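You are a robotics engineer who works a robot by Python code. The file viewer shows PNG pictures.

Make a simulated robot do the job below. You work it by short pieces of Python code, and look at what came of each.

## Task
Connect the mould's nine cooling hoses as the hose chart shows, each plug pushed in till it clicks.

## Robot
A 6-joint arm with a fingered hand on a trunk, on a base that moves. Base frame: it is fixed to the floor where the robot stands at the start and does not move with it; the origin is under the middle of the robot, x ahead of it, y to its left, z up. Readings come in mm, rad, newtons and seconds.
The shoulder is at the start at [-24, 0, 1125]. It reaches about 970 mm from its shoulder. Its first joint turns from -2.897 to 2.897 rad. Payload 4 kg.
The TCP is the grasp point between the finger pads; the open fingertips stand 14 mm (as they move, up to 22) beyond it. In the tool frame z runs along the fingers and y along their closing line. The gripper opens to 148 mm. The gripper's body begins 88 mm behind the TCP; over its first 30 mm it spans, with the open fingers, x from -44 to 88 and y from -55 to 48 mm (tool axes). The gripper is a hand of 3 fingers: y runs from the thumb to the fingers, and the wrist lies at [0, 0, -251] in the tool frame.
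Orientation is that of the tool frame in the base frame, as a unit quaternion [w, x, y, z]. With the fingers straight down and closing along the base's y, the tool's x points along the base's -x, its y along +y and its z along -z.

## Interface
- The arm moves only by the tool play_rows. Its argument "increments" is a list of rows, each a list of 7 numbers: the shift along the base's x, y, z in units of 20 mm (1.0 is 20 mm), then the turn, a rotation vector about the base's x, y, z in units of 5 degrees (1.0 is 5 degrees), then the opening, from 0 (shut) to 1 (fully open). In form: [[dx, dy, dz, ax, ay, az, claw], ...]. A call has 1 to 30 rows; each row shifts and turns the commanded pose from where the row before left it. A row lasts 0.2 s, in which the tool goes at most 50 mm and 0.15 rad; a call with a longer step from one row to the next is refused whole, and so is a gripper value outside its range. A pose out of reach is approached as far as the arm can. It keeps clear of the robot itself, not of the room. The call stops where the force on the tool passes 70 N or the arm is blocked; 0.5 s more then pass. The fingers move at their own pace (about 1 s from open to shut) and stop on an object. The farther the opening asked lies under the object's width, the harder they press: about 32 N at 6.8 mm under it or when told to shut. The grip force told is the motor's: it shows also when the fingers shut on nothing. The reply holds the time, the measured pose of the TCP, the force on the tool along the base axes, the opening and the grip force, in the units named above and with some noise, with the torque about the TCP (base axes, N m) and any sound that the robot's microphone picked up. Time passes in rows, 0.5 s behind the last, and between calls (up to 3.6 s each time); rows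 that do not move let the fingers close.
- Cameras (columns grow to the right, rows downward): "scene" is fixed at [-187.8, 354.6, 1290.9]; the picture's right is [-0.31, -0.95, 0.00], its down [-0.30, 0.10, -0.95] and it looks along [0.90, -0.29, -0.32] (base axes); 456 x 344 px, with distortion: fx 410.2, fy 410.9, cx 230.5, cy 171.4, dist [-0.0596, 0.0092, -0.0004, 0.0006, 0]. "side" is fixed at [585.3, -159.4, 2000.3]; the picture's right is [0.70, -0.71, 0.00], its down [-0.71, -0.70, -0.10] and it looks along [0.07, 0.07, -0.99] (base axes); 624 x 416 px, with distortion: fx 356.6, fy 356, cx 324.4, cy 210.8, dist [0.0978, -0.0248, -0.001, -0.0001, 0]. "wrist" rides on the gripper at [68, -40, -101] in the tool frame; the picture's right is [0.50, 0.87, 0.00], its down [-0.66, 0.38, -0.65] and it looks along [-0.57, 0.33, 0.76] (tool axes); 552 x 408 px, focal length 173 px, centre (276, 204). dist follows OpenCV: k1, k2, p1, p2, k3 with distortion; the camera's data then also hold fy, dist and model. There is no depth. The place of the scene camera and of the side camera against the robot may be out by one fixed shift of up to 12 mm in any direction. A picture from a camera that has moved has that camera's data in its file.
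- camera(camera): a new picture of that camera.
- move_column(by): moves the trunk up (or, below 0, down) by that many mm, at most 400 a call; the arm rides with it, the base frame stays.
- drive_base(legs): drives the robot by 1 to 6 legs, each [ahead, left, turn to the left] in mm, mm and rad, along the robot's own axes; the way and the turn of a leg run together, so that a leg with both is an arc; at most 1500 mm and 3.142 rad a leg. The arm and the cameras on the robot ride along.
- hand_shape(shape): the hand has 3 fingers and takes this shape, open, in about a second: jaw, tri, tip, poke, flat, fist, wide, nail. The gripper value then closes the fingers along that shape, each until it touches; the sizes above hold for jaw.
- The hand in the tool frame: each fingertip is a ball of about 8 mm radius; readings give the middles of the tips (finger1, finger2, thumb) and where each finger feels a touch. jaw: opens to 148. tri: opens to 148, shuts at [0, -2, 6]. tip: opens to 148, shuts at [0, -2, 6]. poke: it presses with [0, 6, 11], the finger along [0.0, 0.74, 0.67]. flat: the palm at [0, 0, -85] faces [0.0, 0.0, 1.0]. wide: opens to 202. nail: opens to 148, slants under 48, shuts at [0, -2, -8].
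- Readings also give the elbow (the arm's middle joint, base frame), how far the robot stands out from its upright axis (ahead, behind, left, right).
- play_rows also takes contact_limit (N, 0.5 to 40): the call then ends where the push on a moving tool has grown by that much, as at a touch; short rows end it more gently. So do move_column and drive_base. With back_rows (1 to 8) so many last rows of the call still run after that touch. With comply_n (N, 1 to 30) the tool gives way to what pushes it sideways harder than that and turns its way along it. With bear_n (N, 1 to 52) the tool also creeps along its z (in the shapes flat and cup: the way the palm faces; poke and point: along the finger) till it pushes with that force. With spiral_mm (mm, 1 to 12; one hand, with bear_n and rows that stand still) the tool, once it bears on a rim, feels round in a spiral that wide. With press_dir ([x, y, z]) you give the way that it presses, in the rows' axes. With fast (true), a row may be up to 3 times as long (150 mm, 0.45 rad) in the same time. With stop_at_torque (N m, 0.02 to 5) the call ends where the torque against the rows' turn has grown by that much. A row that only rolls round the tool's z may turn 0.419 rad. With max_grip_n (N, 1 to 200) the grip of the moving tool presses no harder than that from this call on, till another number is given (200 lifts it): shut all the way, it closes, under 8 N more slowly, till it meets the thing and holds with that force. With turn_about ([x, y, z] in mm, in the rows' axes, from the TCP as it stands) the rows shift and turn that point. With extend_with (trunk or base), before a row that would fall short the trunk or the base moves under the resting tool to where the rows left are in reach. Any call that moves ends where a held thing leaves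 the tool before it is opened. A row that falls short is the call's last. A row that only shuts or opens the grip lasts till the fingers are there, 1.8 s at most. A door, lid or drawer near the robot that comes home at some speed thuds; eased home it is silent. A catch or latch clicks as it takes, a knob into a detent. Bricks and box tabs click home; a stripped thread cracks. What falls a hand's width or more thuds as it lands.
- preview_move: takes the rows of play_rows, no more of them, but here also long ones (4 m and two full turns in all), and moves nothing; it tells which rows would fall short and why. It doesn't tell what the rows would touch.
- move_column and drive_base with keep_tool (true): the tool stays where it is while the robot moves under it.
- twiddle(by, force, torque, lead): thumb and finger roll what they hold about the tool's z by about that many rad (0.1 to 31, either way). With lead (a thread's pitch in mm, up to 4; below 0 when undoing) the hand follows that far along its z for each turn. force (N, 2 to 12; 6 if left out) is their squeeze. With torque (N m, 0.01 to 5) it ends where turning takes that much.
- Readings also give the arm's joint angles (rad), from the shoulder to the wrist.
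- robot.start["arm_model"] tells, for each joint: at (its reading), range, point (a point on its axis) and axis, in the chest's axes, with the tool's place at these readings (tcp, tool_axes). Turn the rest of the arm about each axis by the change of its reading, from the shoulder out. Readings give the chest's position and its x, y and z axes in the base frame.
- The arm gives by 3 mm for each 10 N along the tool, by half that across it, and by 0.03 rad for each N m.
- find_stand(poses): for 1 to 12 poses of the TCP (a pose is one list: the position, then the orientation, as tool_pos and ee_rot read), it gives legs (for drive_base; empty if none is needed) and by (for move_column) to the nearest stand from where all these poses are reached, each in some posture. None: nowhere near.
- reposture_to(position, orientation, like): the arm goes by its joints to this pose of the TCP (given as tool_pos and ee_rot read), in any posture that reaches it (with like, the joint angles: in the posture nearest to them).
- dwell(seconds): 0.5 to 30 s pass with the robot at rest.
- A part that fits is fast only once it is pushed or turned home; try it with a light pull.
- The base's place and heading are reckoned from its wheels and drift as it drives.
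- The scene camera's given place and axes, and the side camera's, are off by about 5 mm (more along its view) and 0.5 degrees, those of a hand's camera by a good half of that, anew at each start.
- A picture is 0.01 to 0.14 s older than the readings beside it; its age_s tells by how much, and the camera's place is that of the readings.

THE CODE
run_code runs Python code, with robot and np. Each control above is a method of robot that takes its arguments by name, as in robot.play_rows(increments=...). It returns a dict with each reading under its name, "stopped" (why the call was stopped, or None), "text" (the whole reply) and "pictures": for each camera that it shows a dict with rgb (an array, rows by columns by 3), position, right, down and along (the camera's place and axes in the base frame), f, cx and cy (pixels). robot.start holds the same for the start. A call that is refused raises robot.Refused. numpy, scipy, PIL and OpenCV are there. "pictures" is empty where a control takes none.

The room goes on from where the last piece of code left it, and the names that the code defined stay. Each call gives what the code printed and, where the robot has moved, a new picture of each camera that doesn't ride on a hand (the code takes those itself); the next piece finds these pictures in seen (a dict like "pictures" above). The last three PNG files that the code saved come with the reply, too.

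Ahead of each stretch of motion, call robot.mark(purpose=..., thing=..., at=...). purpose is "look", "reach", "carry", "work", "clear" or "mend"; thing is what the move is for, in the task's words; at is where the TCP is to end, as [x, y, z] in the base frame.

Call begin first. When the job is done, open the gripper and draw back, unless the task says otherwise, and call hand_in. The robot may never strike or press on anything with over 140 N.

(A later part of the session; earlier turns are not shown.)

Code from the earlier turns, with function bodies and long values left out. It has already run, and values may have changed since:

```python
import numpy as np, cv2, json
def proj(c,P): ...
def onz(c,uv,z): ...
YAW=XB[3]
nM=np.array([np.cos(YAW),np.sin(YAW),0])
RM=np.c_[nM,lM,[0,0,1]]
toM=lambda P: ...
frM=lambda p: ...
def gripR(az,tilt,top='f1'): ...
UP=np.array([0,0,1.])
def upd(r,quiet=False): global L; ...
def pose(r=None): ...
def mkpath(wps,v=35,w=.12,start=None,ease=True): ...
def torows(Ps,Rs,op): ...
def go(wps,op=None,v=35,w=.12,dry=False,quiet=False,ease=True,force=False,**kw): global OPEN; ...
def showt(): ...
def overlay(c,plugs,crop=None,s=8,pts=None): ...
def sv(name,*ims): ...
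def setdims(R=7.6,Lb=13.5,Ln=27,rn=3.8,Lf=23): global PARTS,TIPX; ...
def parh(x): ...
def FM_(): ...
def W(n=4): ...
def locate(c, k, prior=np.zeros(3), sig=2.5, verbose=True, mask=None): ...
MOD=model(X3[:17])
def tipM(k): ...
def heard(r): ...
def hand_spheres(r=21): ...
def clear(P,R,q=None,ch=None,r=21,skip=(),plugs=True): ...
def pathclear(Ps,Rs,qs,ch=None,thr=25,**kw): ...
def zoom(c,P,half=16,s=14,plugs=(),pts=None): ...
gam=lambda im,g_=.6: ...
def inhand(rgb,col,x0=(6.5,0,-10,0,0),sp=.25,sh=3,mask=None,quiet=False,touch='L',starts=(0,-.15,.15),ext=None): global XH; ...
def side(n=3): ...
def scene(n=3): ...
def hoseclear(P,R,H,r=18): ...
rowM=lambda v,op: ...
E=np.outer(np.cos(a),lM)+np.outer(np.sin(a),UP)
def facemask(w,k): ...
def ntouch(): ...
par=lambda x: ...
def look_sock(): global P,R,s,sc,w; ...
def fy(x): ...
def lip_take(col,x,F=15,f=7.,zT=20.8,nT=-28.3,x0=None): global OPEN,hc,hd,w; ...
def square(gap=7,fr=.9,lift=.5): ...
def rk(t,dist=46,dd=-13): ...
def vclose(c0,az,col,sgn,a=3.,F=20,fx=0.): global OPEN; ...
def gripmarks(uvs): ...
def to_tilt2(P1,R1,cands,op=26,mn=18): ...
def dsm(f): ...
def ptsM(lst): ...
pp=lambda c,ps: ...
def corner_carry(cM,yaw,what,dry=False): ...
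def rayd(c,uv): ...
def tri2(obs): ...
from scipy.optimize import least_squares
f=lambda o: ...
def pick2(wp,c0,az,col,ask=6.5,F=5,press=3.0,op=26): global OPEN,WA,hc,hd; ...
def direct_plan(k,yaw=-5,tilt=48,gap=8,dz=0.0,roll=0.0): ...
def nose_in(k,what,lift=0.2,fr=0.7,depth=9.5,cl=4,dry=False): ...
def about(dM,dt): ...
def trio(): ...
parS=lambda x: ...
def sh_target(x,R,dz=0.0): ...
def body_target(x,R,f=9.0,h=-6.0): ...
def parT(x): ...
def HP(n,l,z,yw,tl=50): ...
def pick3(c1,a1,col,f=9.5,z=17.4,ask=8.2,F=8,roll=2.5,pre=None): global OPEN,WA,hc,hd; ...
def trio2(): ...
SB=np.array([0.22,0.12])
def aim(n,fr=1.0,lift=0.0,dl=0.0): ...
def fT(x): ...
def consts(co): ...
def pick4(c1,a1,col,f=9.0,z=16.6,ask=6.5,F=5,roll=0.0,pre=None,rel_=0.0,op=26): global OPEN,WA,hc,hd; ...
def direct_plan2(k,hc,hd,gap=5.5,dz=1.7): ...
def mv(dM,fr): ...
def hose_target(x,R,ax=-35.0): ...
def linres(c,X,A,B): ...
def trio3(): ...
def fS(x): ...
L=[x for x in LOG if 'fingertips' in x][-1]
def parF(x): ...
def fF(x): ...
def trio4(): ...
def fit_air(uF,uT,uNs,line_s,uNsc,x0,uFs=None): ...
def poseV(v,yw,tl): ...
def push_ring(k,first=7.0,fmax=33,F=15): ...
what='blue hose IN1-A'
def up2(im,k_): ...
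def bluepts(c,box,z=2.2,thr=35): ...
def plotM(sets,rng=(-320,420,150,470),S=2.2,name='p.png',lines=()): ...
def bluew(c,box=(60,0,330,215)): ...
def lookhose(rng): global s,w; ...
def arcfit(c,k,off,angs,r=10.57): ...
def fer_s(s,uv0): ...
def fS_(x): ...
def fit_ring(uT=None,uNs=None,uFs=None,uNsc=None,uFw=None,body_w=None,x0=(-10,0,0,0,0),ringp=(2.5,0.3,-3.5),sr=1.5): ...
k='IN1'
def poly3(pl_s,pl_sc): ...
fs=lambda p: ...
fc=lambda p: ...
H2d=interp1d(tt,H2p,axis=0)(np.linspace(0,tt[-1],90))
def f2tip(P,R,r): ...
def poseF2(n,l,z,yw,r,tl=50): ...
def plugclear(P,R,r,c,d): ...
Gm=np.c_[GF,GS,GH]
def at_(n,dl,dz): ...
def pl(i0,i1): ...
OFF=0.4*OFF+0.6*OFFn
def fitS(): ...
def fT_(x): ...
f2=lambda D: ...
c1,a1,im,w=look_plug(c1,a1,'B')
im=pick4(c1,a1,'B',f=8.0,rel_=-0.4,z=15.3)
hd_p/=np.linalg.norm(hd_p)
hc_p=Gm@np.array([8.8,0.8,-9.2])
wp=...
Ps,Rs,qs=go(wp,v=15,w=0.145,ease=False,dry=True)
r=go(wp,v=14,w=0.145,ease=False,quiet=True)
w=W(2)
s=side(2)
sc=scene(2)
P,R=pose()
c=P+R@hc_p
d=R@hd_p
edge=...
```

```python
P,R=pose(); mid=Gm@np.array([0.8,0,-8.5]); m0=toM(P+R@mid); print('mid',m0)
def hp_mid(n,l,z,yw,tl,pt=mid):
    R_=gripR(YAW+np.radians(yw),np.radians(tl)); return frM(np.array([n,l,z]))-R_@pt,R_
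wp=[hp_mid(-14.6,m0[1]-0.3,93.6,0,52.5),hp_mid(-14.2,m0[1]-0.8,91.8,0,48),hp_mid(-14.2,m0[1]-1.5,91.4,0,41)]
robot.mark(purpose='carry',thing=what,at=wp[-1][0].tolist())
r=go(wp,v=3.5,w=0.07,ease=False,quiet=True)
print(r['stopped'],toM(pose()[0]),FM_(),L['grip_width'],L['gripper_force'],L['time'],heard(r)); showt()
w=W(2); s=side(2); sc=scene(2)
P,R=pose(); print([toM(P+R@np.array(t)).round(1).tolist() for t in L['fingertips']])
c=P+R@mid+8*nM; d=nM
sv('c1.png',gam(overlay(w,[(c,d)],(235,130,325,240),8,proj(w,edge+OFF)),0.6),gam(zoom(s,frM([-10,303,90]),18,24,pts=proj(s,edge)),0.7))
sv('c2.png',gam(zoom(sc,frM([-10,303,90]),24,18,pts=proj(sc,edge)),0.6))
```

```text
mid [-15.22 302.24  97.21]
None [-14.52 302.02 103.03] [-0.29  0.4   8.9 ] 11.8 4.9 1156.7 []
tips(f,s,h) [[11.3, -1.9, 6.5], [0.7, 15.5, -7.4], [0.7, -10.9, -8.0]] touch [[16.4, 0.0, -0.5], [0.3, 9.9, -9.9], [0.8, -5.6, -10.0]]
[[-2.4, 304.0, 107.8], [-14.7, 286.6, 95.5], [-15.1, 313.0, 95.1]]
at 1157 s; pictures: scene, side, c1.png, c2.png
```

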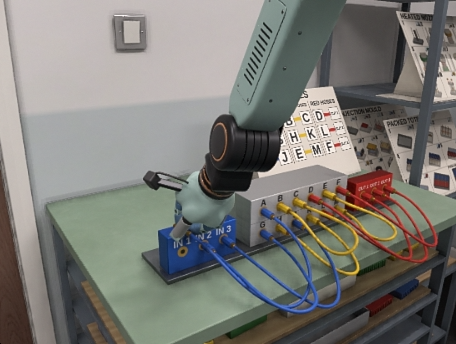

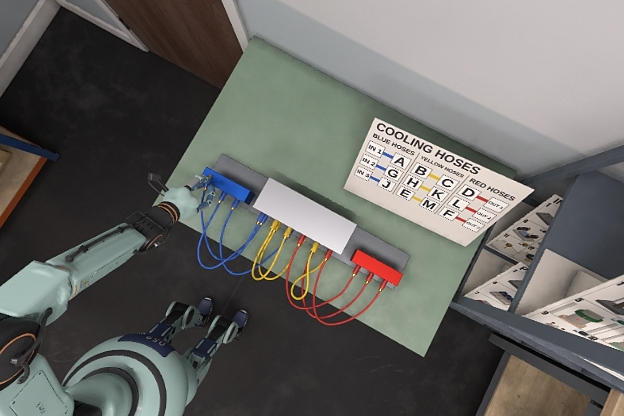

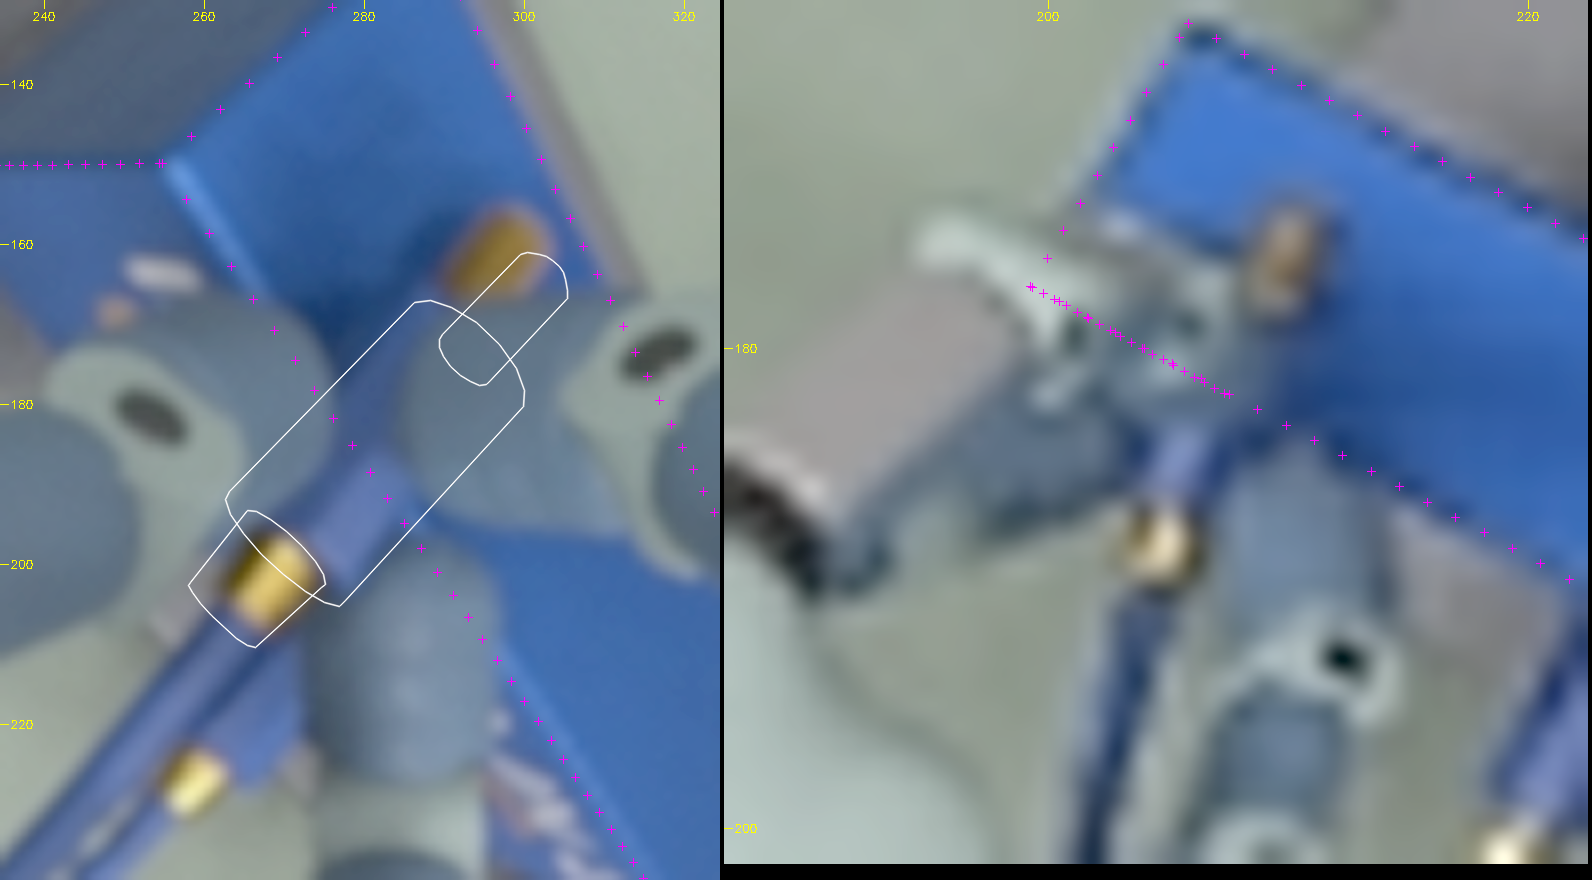

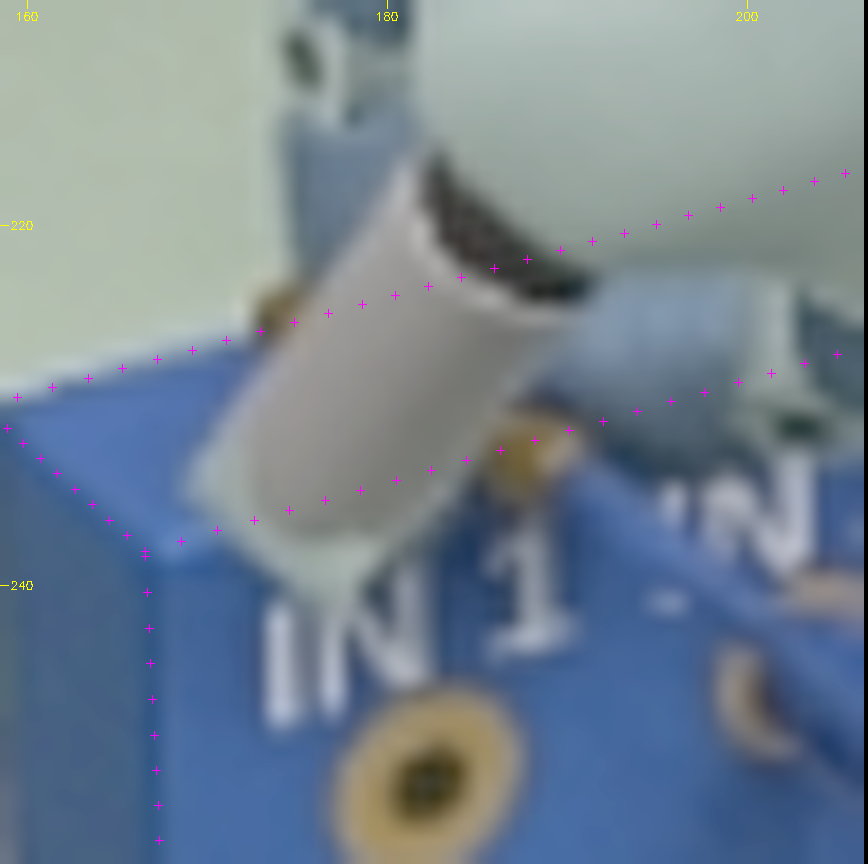

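```python
Pc,Rc=wp[-1]   # commanded pose
top=hand_spheres(18)[0,:3]
T0=toM(Pc+Rc@top); print('top centre cmd',T0)
T1=T0+np.array([-0.8,-1.6,0]); T1[2]=106.3
seq=[(Pc,Rc),hp_mid(*T1,0,41.5,top),hp_mid(*T1,0,46,top),hp_mid(*T1,0,51,top),hp_mid(*T1,0,55.5,top)]
for p,r_ in seq: print(toM(p).round(1),[toM(p+r_@hand_spheres(18)[i,:3]).round(1).tolist() for i in (10,20)])
rows=torows(np.array([p for p,_ in seq]),[r_ for _,r_ in seq],20/148)+[rowM([0,0,-0.01],20/148),rowM([0,0,0.01],0)]+[rowM([0,0,0],0)]*2
robot.mark(purpose='reach',thing=what,at=seq[-1][0].tolist())
OPEN=0
r=upd(robot.play_rows(increments=rows,max_grip_n=13),True)
print(r['stopped'],toM(pose()[0]),FM_(),L['grip_width'],L['gripper_force'],L['time'],heard(r)); showt()
w=W(3); s=side(3); sc=scene(2)
P,R=pose(); print([toM(P+R@np.array(t)).round(1).tolist() for t in L['fingertips']])
sv('c1.png',gam(overlay(w,[],(235,130,325,240),8,proj(w,edge+OFF)),0.6),gam(zoom(s,frM([-10,303,90]),18,24,pts=proj(s,edge)),0.7))
sv('c2.png',gam(zoom(sc,frM([-10,303,90]),24,18,pts=proj(sc,edge)),0.6))
```

```text
top centre cmd [  3.86 300.74 107.2 ]
[-13.7 300.7  99.9] [[-16.5, 285.2, 89.5], [-16.5, 316.3, 89.5]]
[-14.4 299.1  98.9] [[-17.2, 283.6, 88.4], [-17.2, 314.7, 88.4]]
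[-13.8 299.1  97.5] [[-15.7, 283.6, 86.9], [-15.7, 314.7, 86.9]]
[-12.9 299.1  96.1] [[-13.9, 283.6, 85.3], [-13.9, 314.7, 85.3]]
[-12.1 299.1  94.9] [[-12.2, 283.6, 84.0], [-12.2, 314.7, 84.0]]
None [-14.06 298.74  96.73] [-2.44 -0.43  2.54] 15.5 12.9 1159.2 []
tips(f,s,h) [[13.2, 0.7, 8.9], [0.5, 14.1, -7.0], [-1.0, -10.9, -8.5]] touch [[16.3, -0.5, 2.6], [-0.1, 9.4, -5.7], [-0.4, -6.0, -6.5]]
[[-1.8, 298.2, 106.9], [-12.6, 284.7, 89.7], [-14.4, 309.7, 88.2]]
at 1159 s; pictures: scene, side, c1.png, c2.png
```

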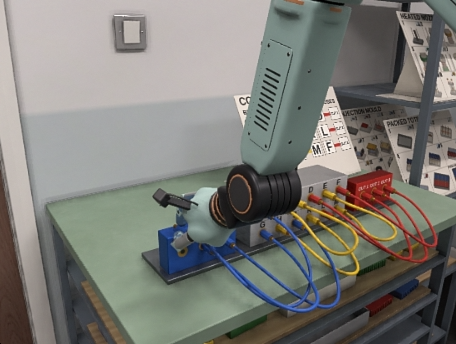

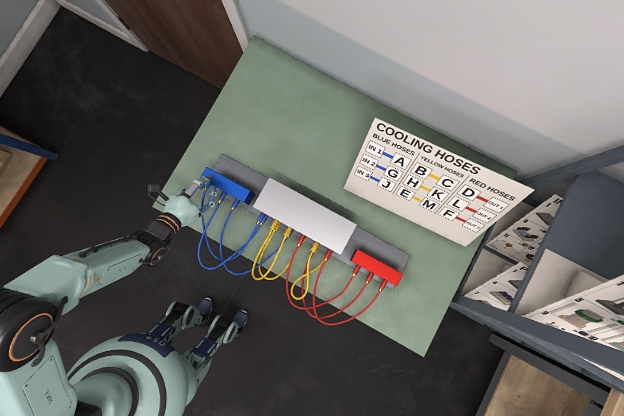

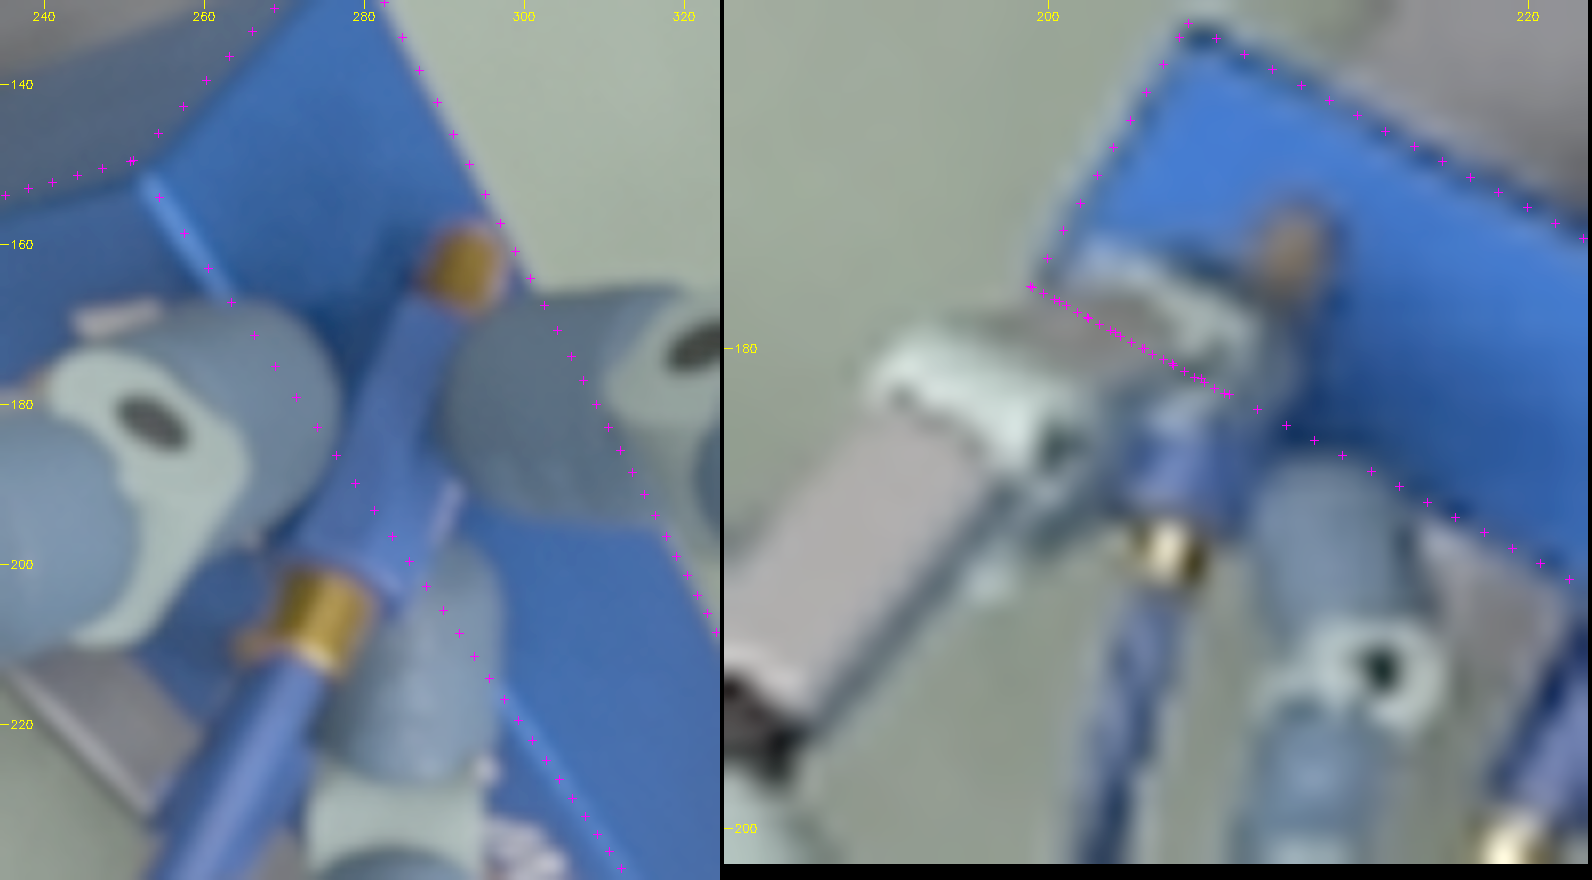

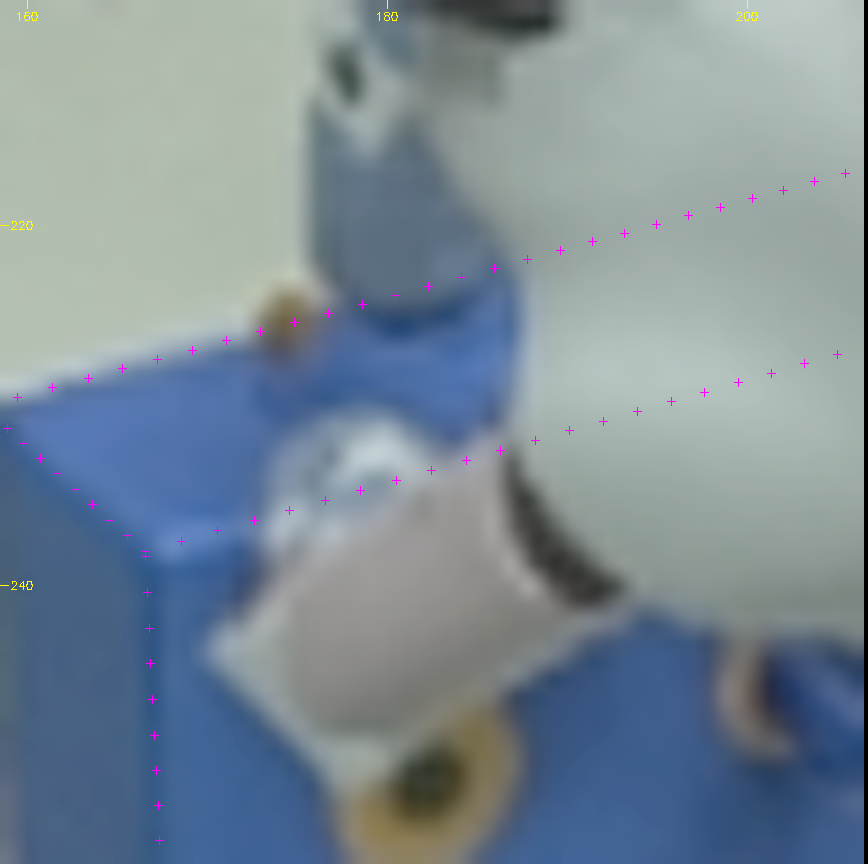

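```python
def fitH(uT_w,uF_w,uN_s,uF_s,uN_sc=None,x0=(7.5,1.5,-4.5,-0.05,-0.08),line=None):
    P,R=pose()
    def par(x):
        h_,d_=parh(x);return P+R@h_,R@d_
    def f(x):
        c,d=par(x);o=list((proj(w,c+25.5*d)[0]-uT_w)/0.8)+list((proj(w,c-18.5*d)[0]-uF_w)/0.6)
        o+=list((proj(s,c-OFF+21*d)[0]-np.array(uN_s)-SB)/0.45)+list((proj(s,c-OFF-18.5*d)[0]-np.array(uF_s)-SB)/0.45)
        if uN_sc is not None:o+=list((proj(sc,c-OFF+24*d)[0]-uN_sc)/0.6)
        o+=[(x[1]-x[0]*x[3]-1.6)/0.8,(x[2]+(14-x[0])*x[4]+5.8)/1.2]
        return np.array(o)
    o=least_squares(f,x0);print(o.x[:3].round(1),np.degrees(o.x[3:]).round(1),o.fun.round(1));return parh(o.x)
uN=fer_s(s,(210,176));uF=fer_s(s,(205,188));print(uN,uF)
hc,hd=fitH((292.5,162.5),(274.5,206.8),uN,uF,(174.3,225.3))
P,R=pose();c=P+R@hc;d=R@hd;print(toM(c),d@RM)
h2,d2,im=inhand(w['rgb'],'B',x0=(7.5,1.5,-4.5,-0.05,-0.08),sp=.2,starts=(0,),mask=None)
sv('c1.png',gam(overlay(w,[(c,d)],(250,145,320,230),9),0.6),gam(zoom(s,frM([-10,303,90]),14,26,plugs=[(c-OFF,d)]),0.7))
```

```text
[210. 176.] [204.9  188.51]
[ 7.4 -1.2 -4.1] [-10.  -10.1] [ 0.4 -1.8  0.1  0.5  0.8  0.6  1.2  0.1  2.4  0.9 -1.9  0.4]
[ -6.26 300.06  93.39] [ 0.98  0.18 -0.08]
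in hand [ 7.93  0.04 -5.96] yaw,pitch [-12.59  -5.37] tip [34.65 -5.92 -8.53] alts [(0.421, -5.4)] res [ 0.44 -3.31]
at 1159 s; pictures: c1.png
```

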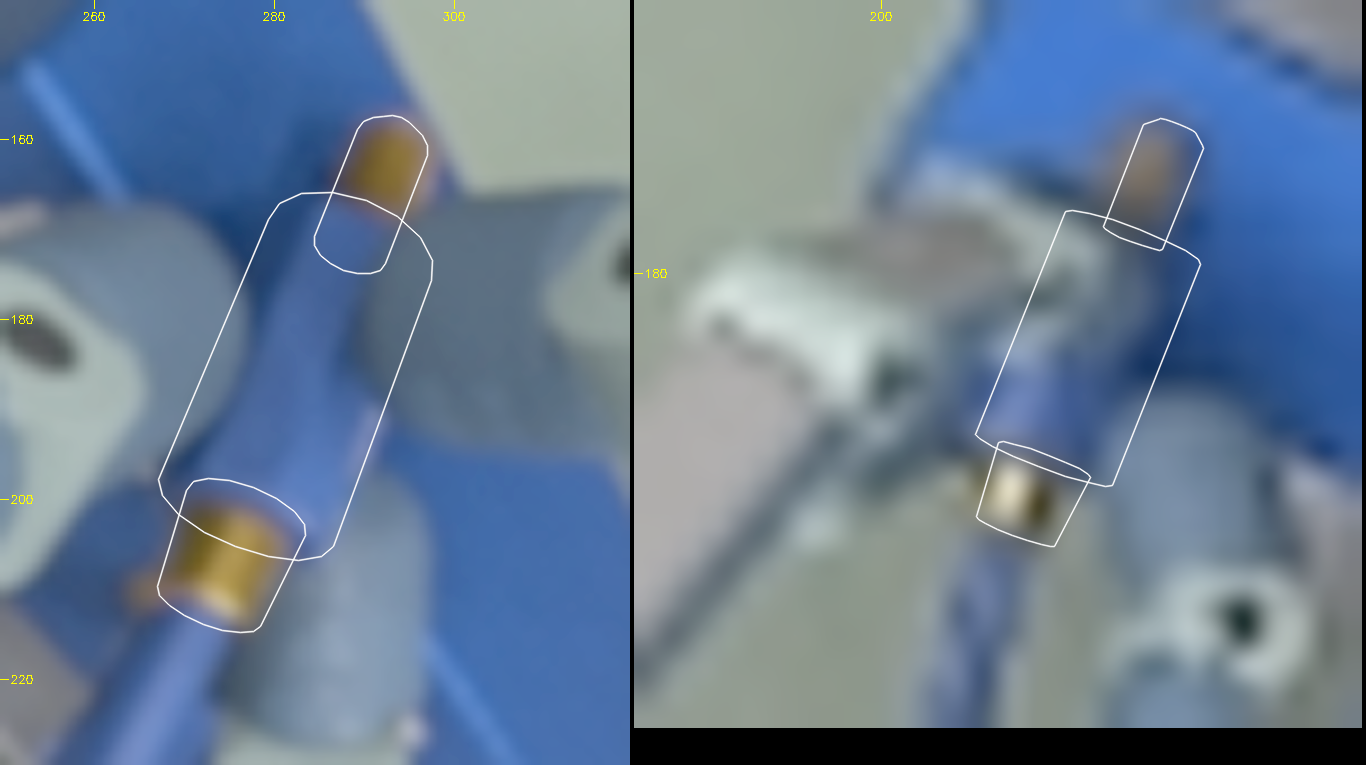

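```python
hc,hd=parh([7.6,-0.7,-4.8,np.radians(-11),np.radians(-8)])
R1=gripR(YAW+np.radians(-9.5),np.radians(57.5)); print((R1@hd)@RM)
Pt=at_(-6,0,0.3); print(toM(Pt[0]))
m=toM(Pt[0])
wp=[HP(-21,299,100,-1,56),HP(-39,300,99,-4,56.5),HP(-49,m[1]-1,86,-7,57),(frM(m+np.array([-2.5,0,10])),R1),Pt]
Ps,Rs,qs=go(wp,v=12,w=0.1,ease=True,dry=True)
for p,r_ in zip(Ps,Rs):
    c=p+r_@hc;d=r_@hd
    print(toM(p).round(0),'tip',toM(c+TIPX*d).round(0),'front low',toM(c+14*d-7.5*UP).round(0),{k_:(round(float(v_[0]),1),v_[1]) for k_,v_ in clear(p-OFF,r_,r=15).items() if v_[0]<10},float(hoseclear(p,r_,H2d,15)[0]))
for n_ in (3,8,11):
    p,r_=at_(n_,0,0);print(n_,{k_:(round(float(v_[0]),1),v_[1]) for k_,v_ in clear(p-OFF,r_,r=15).items() if v_[0]<10},float(hoseclear(p,r_,H2d,15)[0]))
```

```text
[ 1.    0.02 -0.01]
[-45.63 303.98  53.27]
rows 8 ikerr 0.0001 margin 0.29 maxstep 0.07 minJ6 0.73 qend [-0.17  0.77  2.22  0.53 -0.94  0.98]
[-14. 299.  97.] tip [ 21. 305.  92.] front low [  8. 302.  85.] {'blue': (1.3, 10)} 30.6
[-18. 299.  99.] tip [ 17. 305.  94.] front low [  4. 302.  87.] {'blue': (6.2, 20)} 32.8
[-28. 299. 100.] tip [  8. 304.  95.] front low [ -6. 302.  88.] {} 32.3
[-39. 300.  99.] tip [ -4. 303.  94.] front low [-17. 302.  87.] {} 33.4
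[-48. 303.  91.] tip [-12. 305.  86.] front low [-25. 304.  79.] {} 30.9
[-49. 303.  79.] tip [-13. 304.  75.] front low [-27. 303.  68.] {} 22.8
[-48. 304.  67.] tip [-13. 304.  63.] front low [-26. 304.  56.] {} 14.8
[-47. 304.  58.] tip [-11. 304.  54.] front low [-25. 304.  46.] {} 9.7
[-46. 304.  53.] tip [-10. 304.  49.] front low [-23. 304.  42.] {} 7.1
3 {'plugIN2': (9.1, 13)} 5.5
8 {'blue': (6.4, 0), 'plugIN2': (6.5, 13)} 4.8
11 {'blue': (3.4, 0), 'plugIN2': (5.4, 13)} 4.3
at 1159 s; pictures: none, as the robot has not moved
```

```python
robot.mark(purpose='carry',thing=what,at=Pt[0].tolist())
r=go(wp,v=11,w=0.1,ease=True,quiet=True,max_grip_n=14)
print(r['stopped'],toM(pose()[0]),FM_(),L['grip_width'],L['gripper_force'],L['time'],heard(r)); showt()
w=W(4); s=side(4); sc=scene(3)
P,R=pose(); c=P+R@hc; d=R@hd
OFFn=locate(w,k,OFF); print(OFFn@RM,OFF@RM,'tip',tipM(k))
sv('c1.png',gam(overlay(w,[(c,d)],(255,140,325,225),10,np.vstack([proj(w,MOD[k]+OFF+10.57*E)])),0.55),gam(zoom(s,MOD[k]-30*nM,12,26,plugs=[(c-OFF,d)]),0.7))
sv('c2.png',gam(overlay(w,[],(275,140,315,180),20),0.5),gam(zoom(sc,MOD[k]-24*nM,12,26,plugs=[(c-OFF,d)]),0.6))
```

```text
None [-43.09 304.69  51.83] [-0.15 -0.16  0.5 ] 14.9 14.0 1161.4 []
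tips(f,s,h) [[10.9, -0.3, 6.6], [0.6, 12.3, -6.6], [-1.0, -10.9, -8.5]] touch [[10.9, -0.2, 1.6], [0.4, 8.9, -6.3], [0.9, -6.2, -6.5]]
rings [('IN1', [2.6, 2.7], np.float64(10.44), 25)] off M [-3.75  2.15  2.21] res 0.0 dP [-0.69 -1.01  0.37]
[-3.75  2.15  2.21] [-4.31  2.2   1.56] tip [-3.5   0.59 -1.51]
at 1162 s; pictures: scene, side, c1.png, c2.png
```

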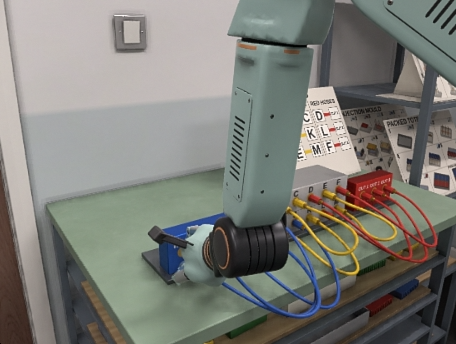

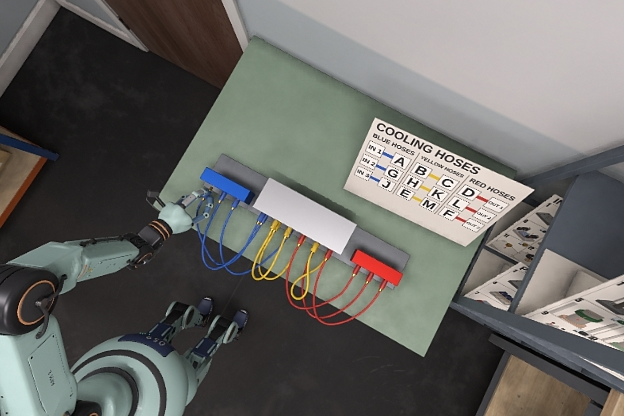

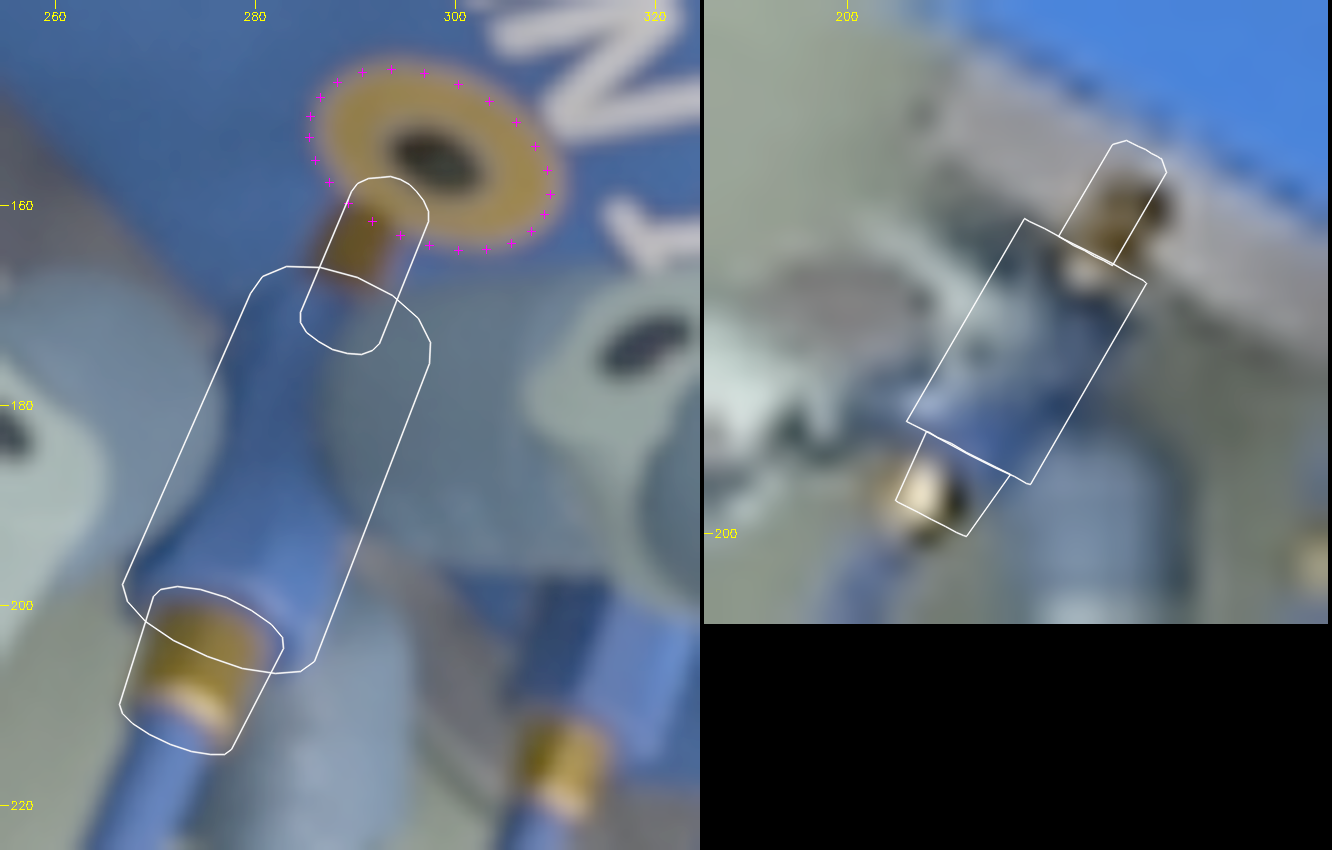

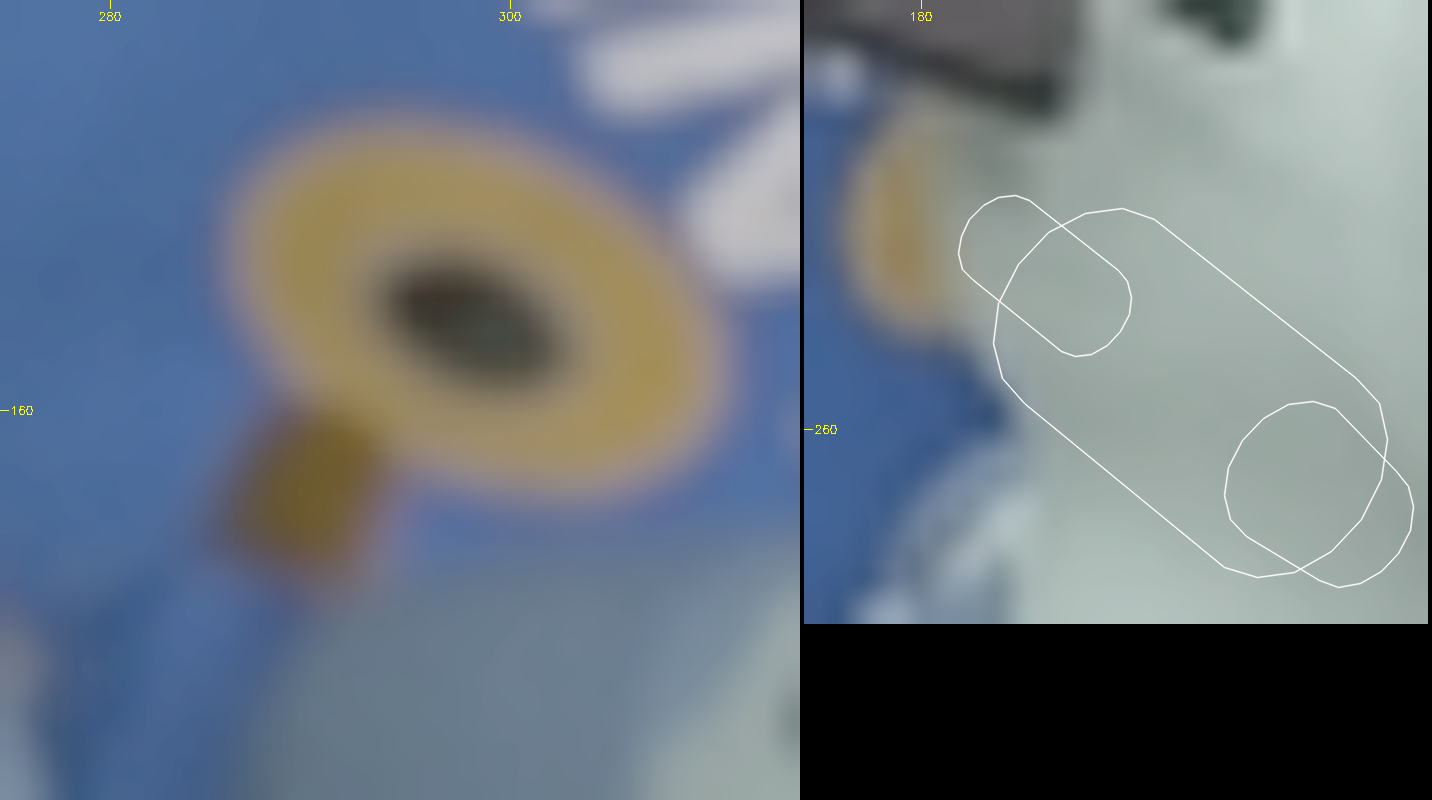

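```python
OFFa=arcfit(w,k,OFF,np.arange(-150,140,7.5)); print(OFFa@RM)
def fitH2(uT_w,uF_w,uN_s,uF_s,x0=(7.5,0,-5,-0.15,-0.15),htop=None,hlow=-4.3,slow=1.0):
    P,R=pose()
    def par(x):
        h_,d_=parh(x);return P+R@h_,R@d_
    def f(x):
        c,d=par(x);o=list((proj(w,c+25.5*d)[0]-uT_w)/0.5)+list((proj(w,c-18.5*d)[0]-uF_w)/0.5)
        o+=list((proj(s,c-OFF+21*d)[0]-np.array(uN_s)-SB+x[5:7])/0.25)+list((proj(s,c-OFF-18.5*d)[0]-np.array(uF_s)-SB+x[5:7])/0.3)+list(x[5:7]/0.3)
        o+=[(x[1]-x[0]*x[3]-slow)/0.8,(x[2]-x[0]*x[4]-hlow)/1.2]
        if htop is not None:o+=[(x[2]+(htop[0]-x[0])*x[4]-htop[1])/1.2]
        return np.array(o)
    o=least_squares(f,np.r_[x0,0,0]);print(o.x[:3].round(1),np.degrees(o.x[3:5]).round(1),o.x[5:].round(2),o.fun.round(1));return parh(o.x[:5])
uN=np.array([210.65,188.1]);uF=np.array([202.9,198.6])
hc,hd=fitH2((290.4,162.4),(274.3,205.8),uN,uF,htop=(11,-6.5))
P,R=pose();c=P+R@hc;d=R@hd;print(toM(c),d@RM,'tip',tipM(k))
h2,d2,im=inhand(w['rgb'],'B',x0=(7.5,0,-5,-0.15,-0.2),sp=.2,starts=(0,),mask=facemask(w,'IN1'))
sv('c1.png',gam(overlay(w,[(c,d)],(255,140,325,225),10,np.vstack([proj(w,MOD[k]+OFFa+10.57*E)])),0.55),gam(zoom(s,MOD[k]-30*nM,12,26,plugs=[(c-OFF,d)]),0.7))
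```

```text
37 [0.23 0.88] 0.75 [ 0.18  0.88 10.66]
[-4.31  2.43  2.44]
[ 7.8 -0.8 -5.9] [ -7.5 -14.5] [-0.22  0.55] [ 0.   0.4 -0.   0.6  0.1 -0.9  0.6 -0.8 -0.7  1.8 -1.   0.3 -0.2]
[-34.65 304.05  46.86] [ 0.99 -0.04 -0.13] tip [-3.45 -1.07 -5.71]
in hand [ 8.99 -3.32 -5.55] yaw,pitch [-33.39   9.46] tip [ 31.64 -18.25  -1.02] alts [(0.13, 9.5)] res [0.64 0.98]
at 1162 s; pictures: c1.png
```

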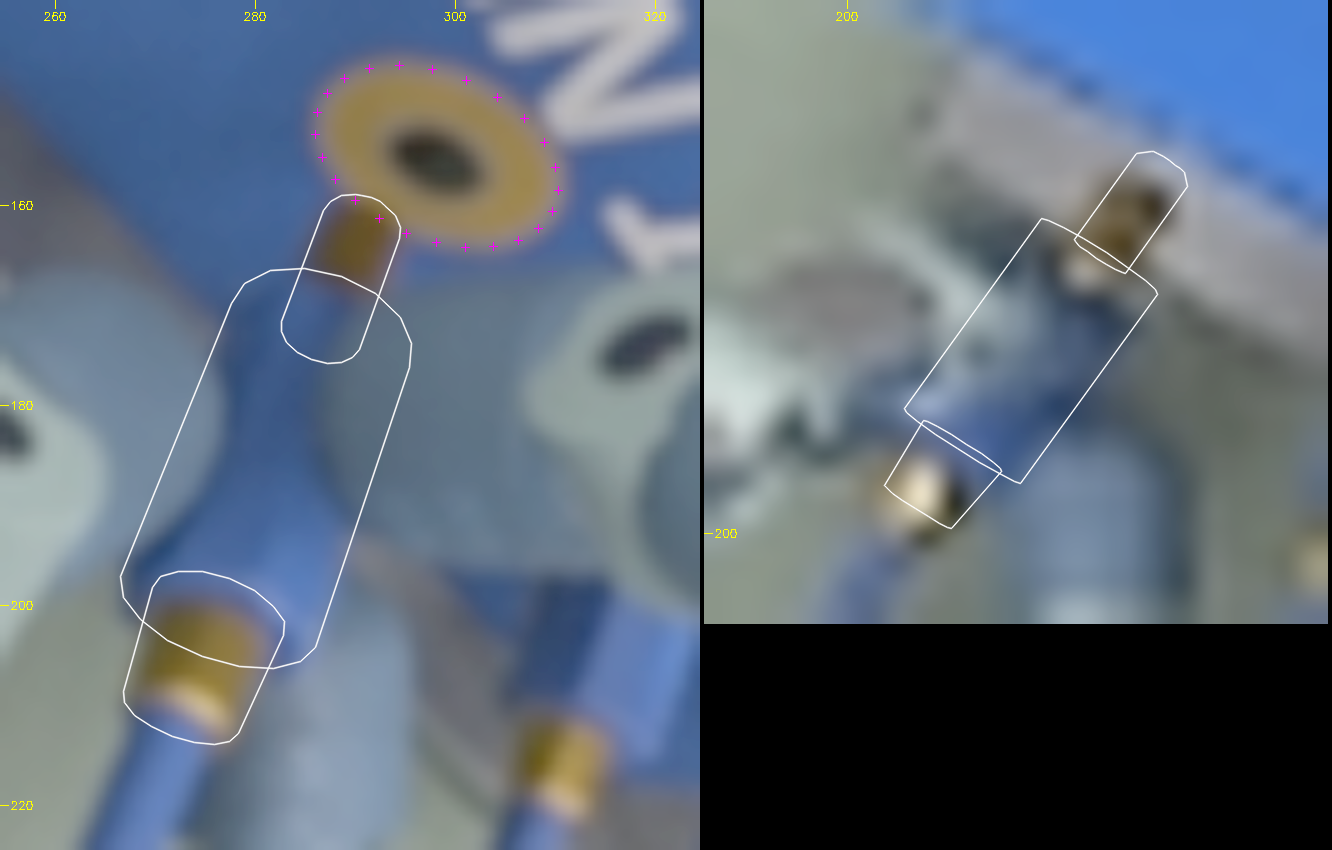

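```python
OFF=0.5*OFF+0.5*OFFa
hc,hd=parh([7.2,-0.9,-5.5,np.radians(-8.0),np.radians(-13.5)])
print(tipM(k))
tg_=aim(-2.5,0.95,0.2); print(toM(tg_[0]),float(hoseclear(*tg_,H2d,15)[0]))
robot.mark(purpose='carry',thing=what,at=tg_[0].tolist())
r=go([tg_],v=3,w=0.05,ease=False,quiet=True)
print(r['stopped'],toM(pose()[0]),FM_(),L['grip_width'],L['gripper_force'],L['time'],heard(r),'tip',tipM(k)); showt()
w=W(4); s=side(4)
P,R=pose(); c=P+R@hc; d=R@hd
OFFa=arcfit(w,k,OFF,np.arange(-60,135,7.5)); print(OFFa@RM)
sv('c1.png',gam(overlay(w,[(c,d)],(255,140,325,225),10,np.vstack([proj(w,MOD[k]+OFFa+10.57*E)])),0.55),gam(zoom(s,MOD[k]-26*nM,12,30,plugs=[(c-OFF,d)],pts=proj(s,[MOD[k],MOD[k]-20*nM,MOD[k]-45*nM])+SB),0.7))
sv('c2.png',gam(overlay(w,[],(275,140,315,180),20),0.5),gam(zoom(s,MOD[k]-26*nM,12,30),0.7))
```

```text
[-3.97 -0.75 -5.3 ]
[-42.29 304.35  53.4 ] 3.4
None [-43.39 304.37  53.43] [-0.19  0.06  0.3 ] 15.9 14.4 1162.7 [] tip [-3.6  -0.11  0.31]
tips(f,s,h) [[10.9, -0.3, 6.6], [-1.1, 12.9, -8.2], [-1.0, -10.9, -8.5]] touch [[9.4, -0.5, 1.3], [-0.2, 8.3, -6.3], [0.6, -6.7, -6.5]]
26 [-0.68  0.  ] 0.65 [-0.54  0.1  10.44]
[-4.31  1.63  2.  ]
at 1163 s; pictures: scene, side, c1.png, c2.png
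```

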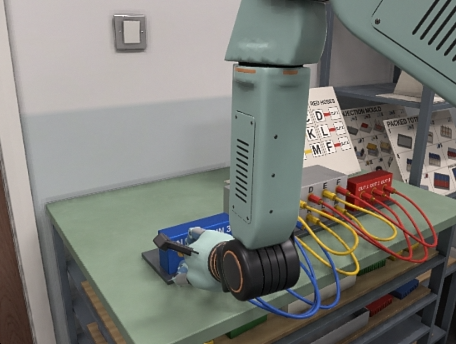

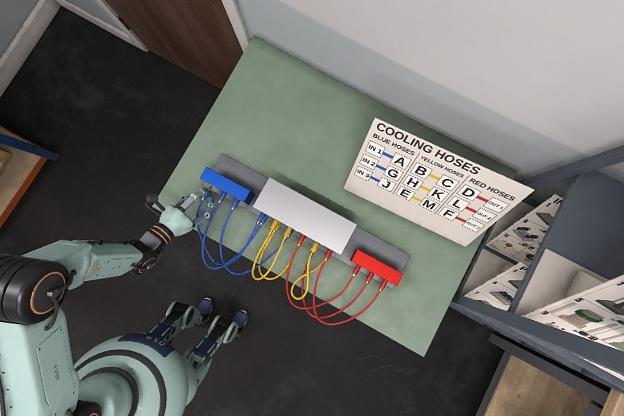

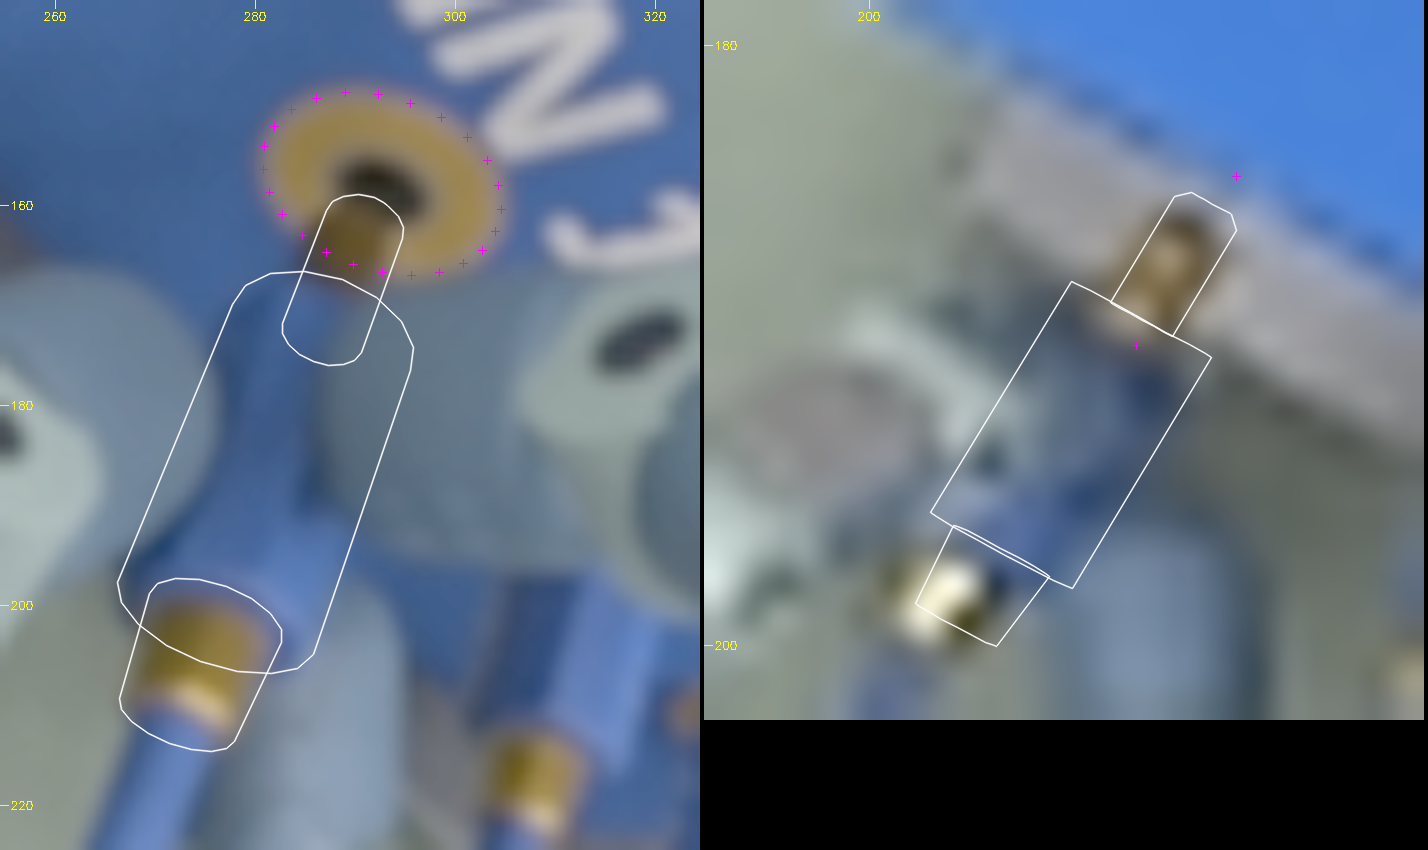

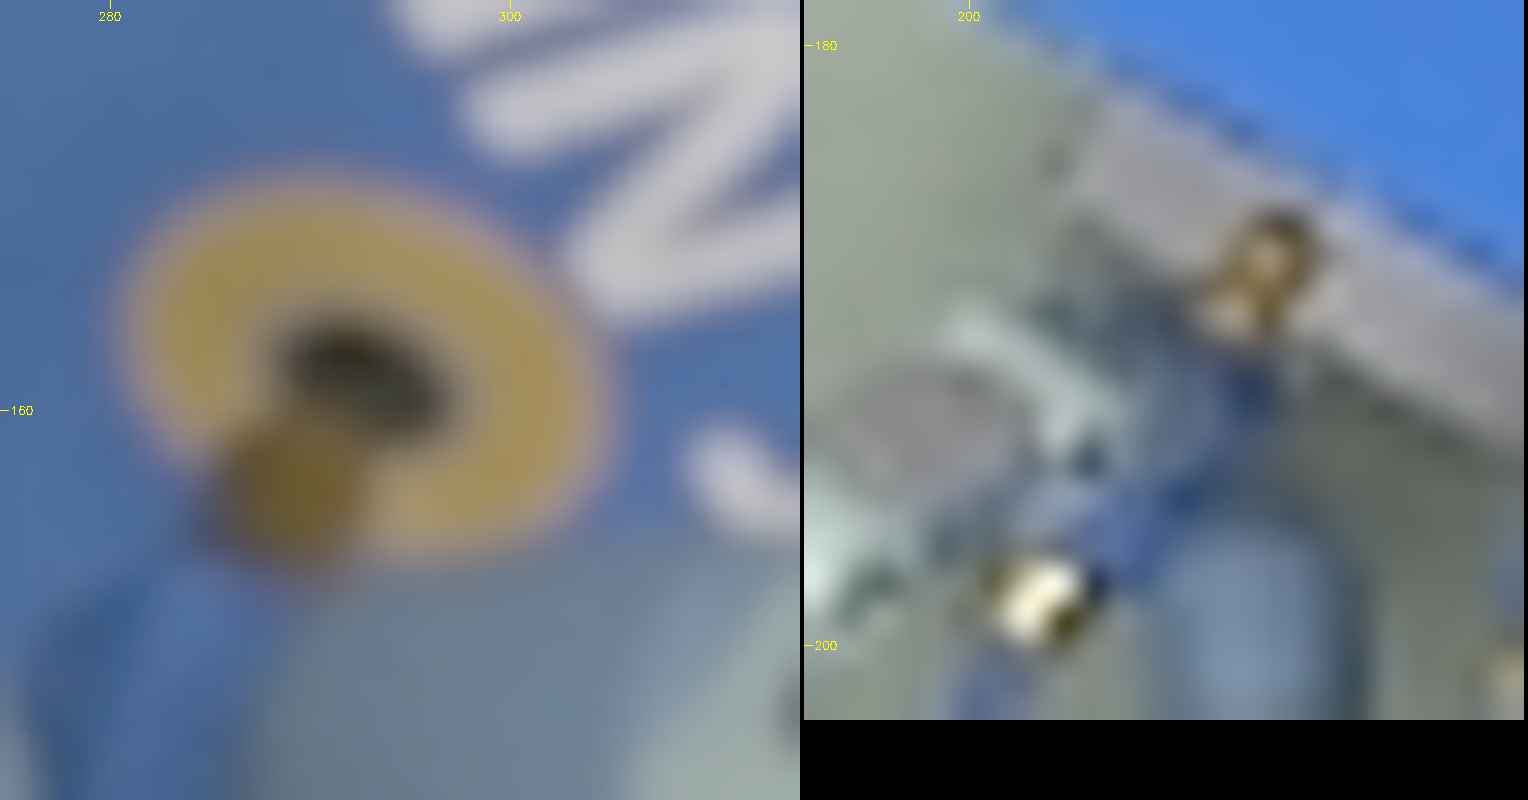

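```python
OFF=0.5*OFF+0.5*OFFa
hc,hd=fitH2((289.6,162.8),(274.3,206.0),np.array([209.9,187.5]),np.array([202.6,198.5]),htop=(10,-6.3))
P,R=pose();print('tip',tipM(k),(R@hd)@RM)
tg_=aim(-1.5,0.9,0.2,-0.3); print(toM(tg_[0])-toM(P),float(hoseclear(*tg_,H2d,15)[0]))
robot.mark(purpose='work',thing=what,at=(tg_[0]+12*nM).tolist())
Ps,Rs=mkpath([tg_],3,0.05,ease=False)
rows=torows(Ps,Rs,OPEN)+[rowM([2.6,0,0],OPEN)]*4
r=upd(robot.play_rows(increments=rows,contact_limit=8),True)
print(r['stopped'],toM(pose()[0]),FM_(),L['grip_width'],L['gripper_force'],L['time'],heard(r),'tip',tipM(k)); showt()
w=W(4); s=side(4)
u1=fer_s(s,(205,195)); print(u1,toM(onz(s,u1,MOD[k][2])))
sv('c1.png',gam(overlay(w,[],(255,140,325,225),10),0.55),gam(zoom(s,MOD[k]-26*nM,12,30,pts=proj(s,[MOD[k],MOD[k]-20*nM,MOD[k]-45*nM])+SB),0.7))
```

```text
[ 7.3 -1.  -5.8] [ -7.3 -15.9] [-0.29  0.4 ] [ 0.   0.4  0.   0.5  0.  -0.5  0.9 -0.7 -1.   1.3 -1.4  0.5 -0.2]
tip [-3.43 -0.01 -1.06] [ 1.   -0.02 -0.04]
[ 1.75 -0.89 -0.2 ] 0.5
None [-32.78 303.84  53.83] [-3.38  0.93  0.6 ] 15.9 14.0 1164.7 [] tip [7.37 0.17 0.89]
tips(f,s,h) [[12.0, -1.0, 8.4], [-1.1, 12.9, -8.2], [-1.0, -10.9, -8.5]] touch [[9.9, -1.1, 1.8], [-0.7, 8.3, -5.4], [0.9, -6.4, -6.6]]
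[204.08 195.62] [-41.7  304.92  47.34]
at 1165 s; pictures: scene, side, c1.png
```

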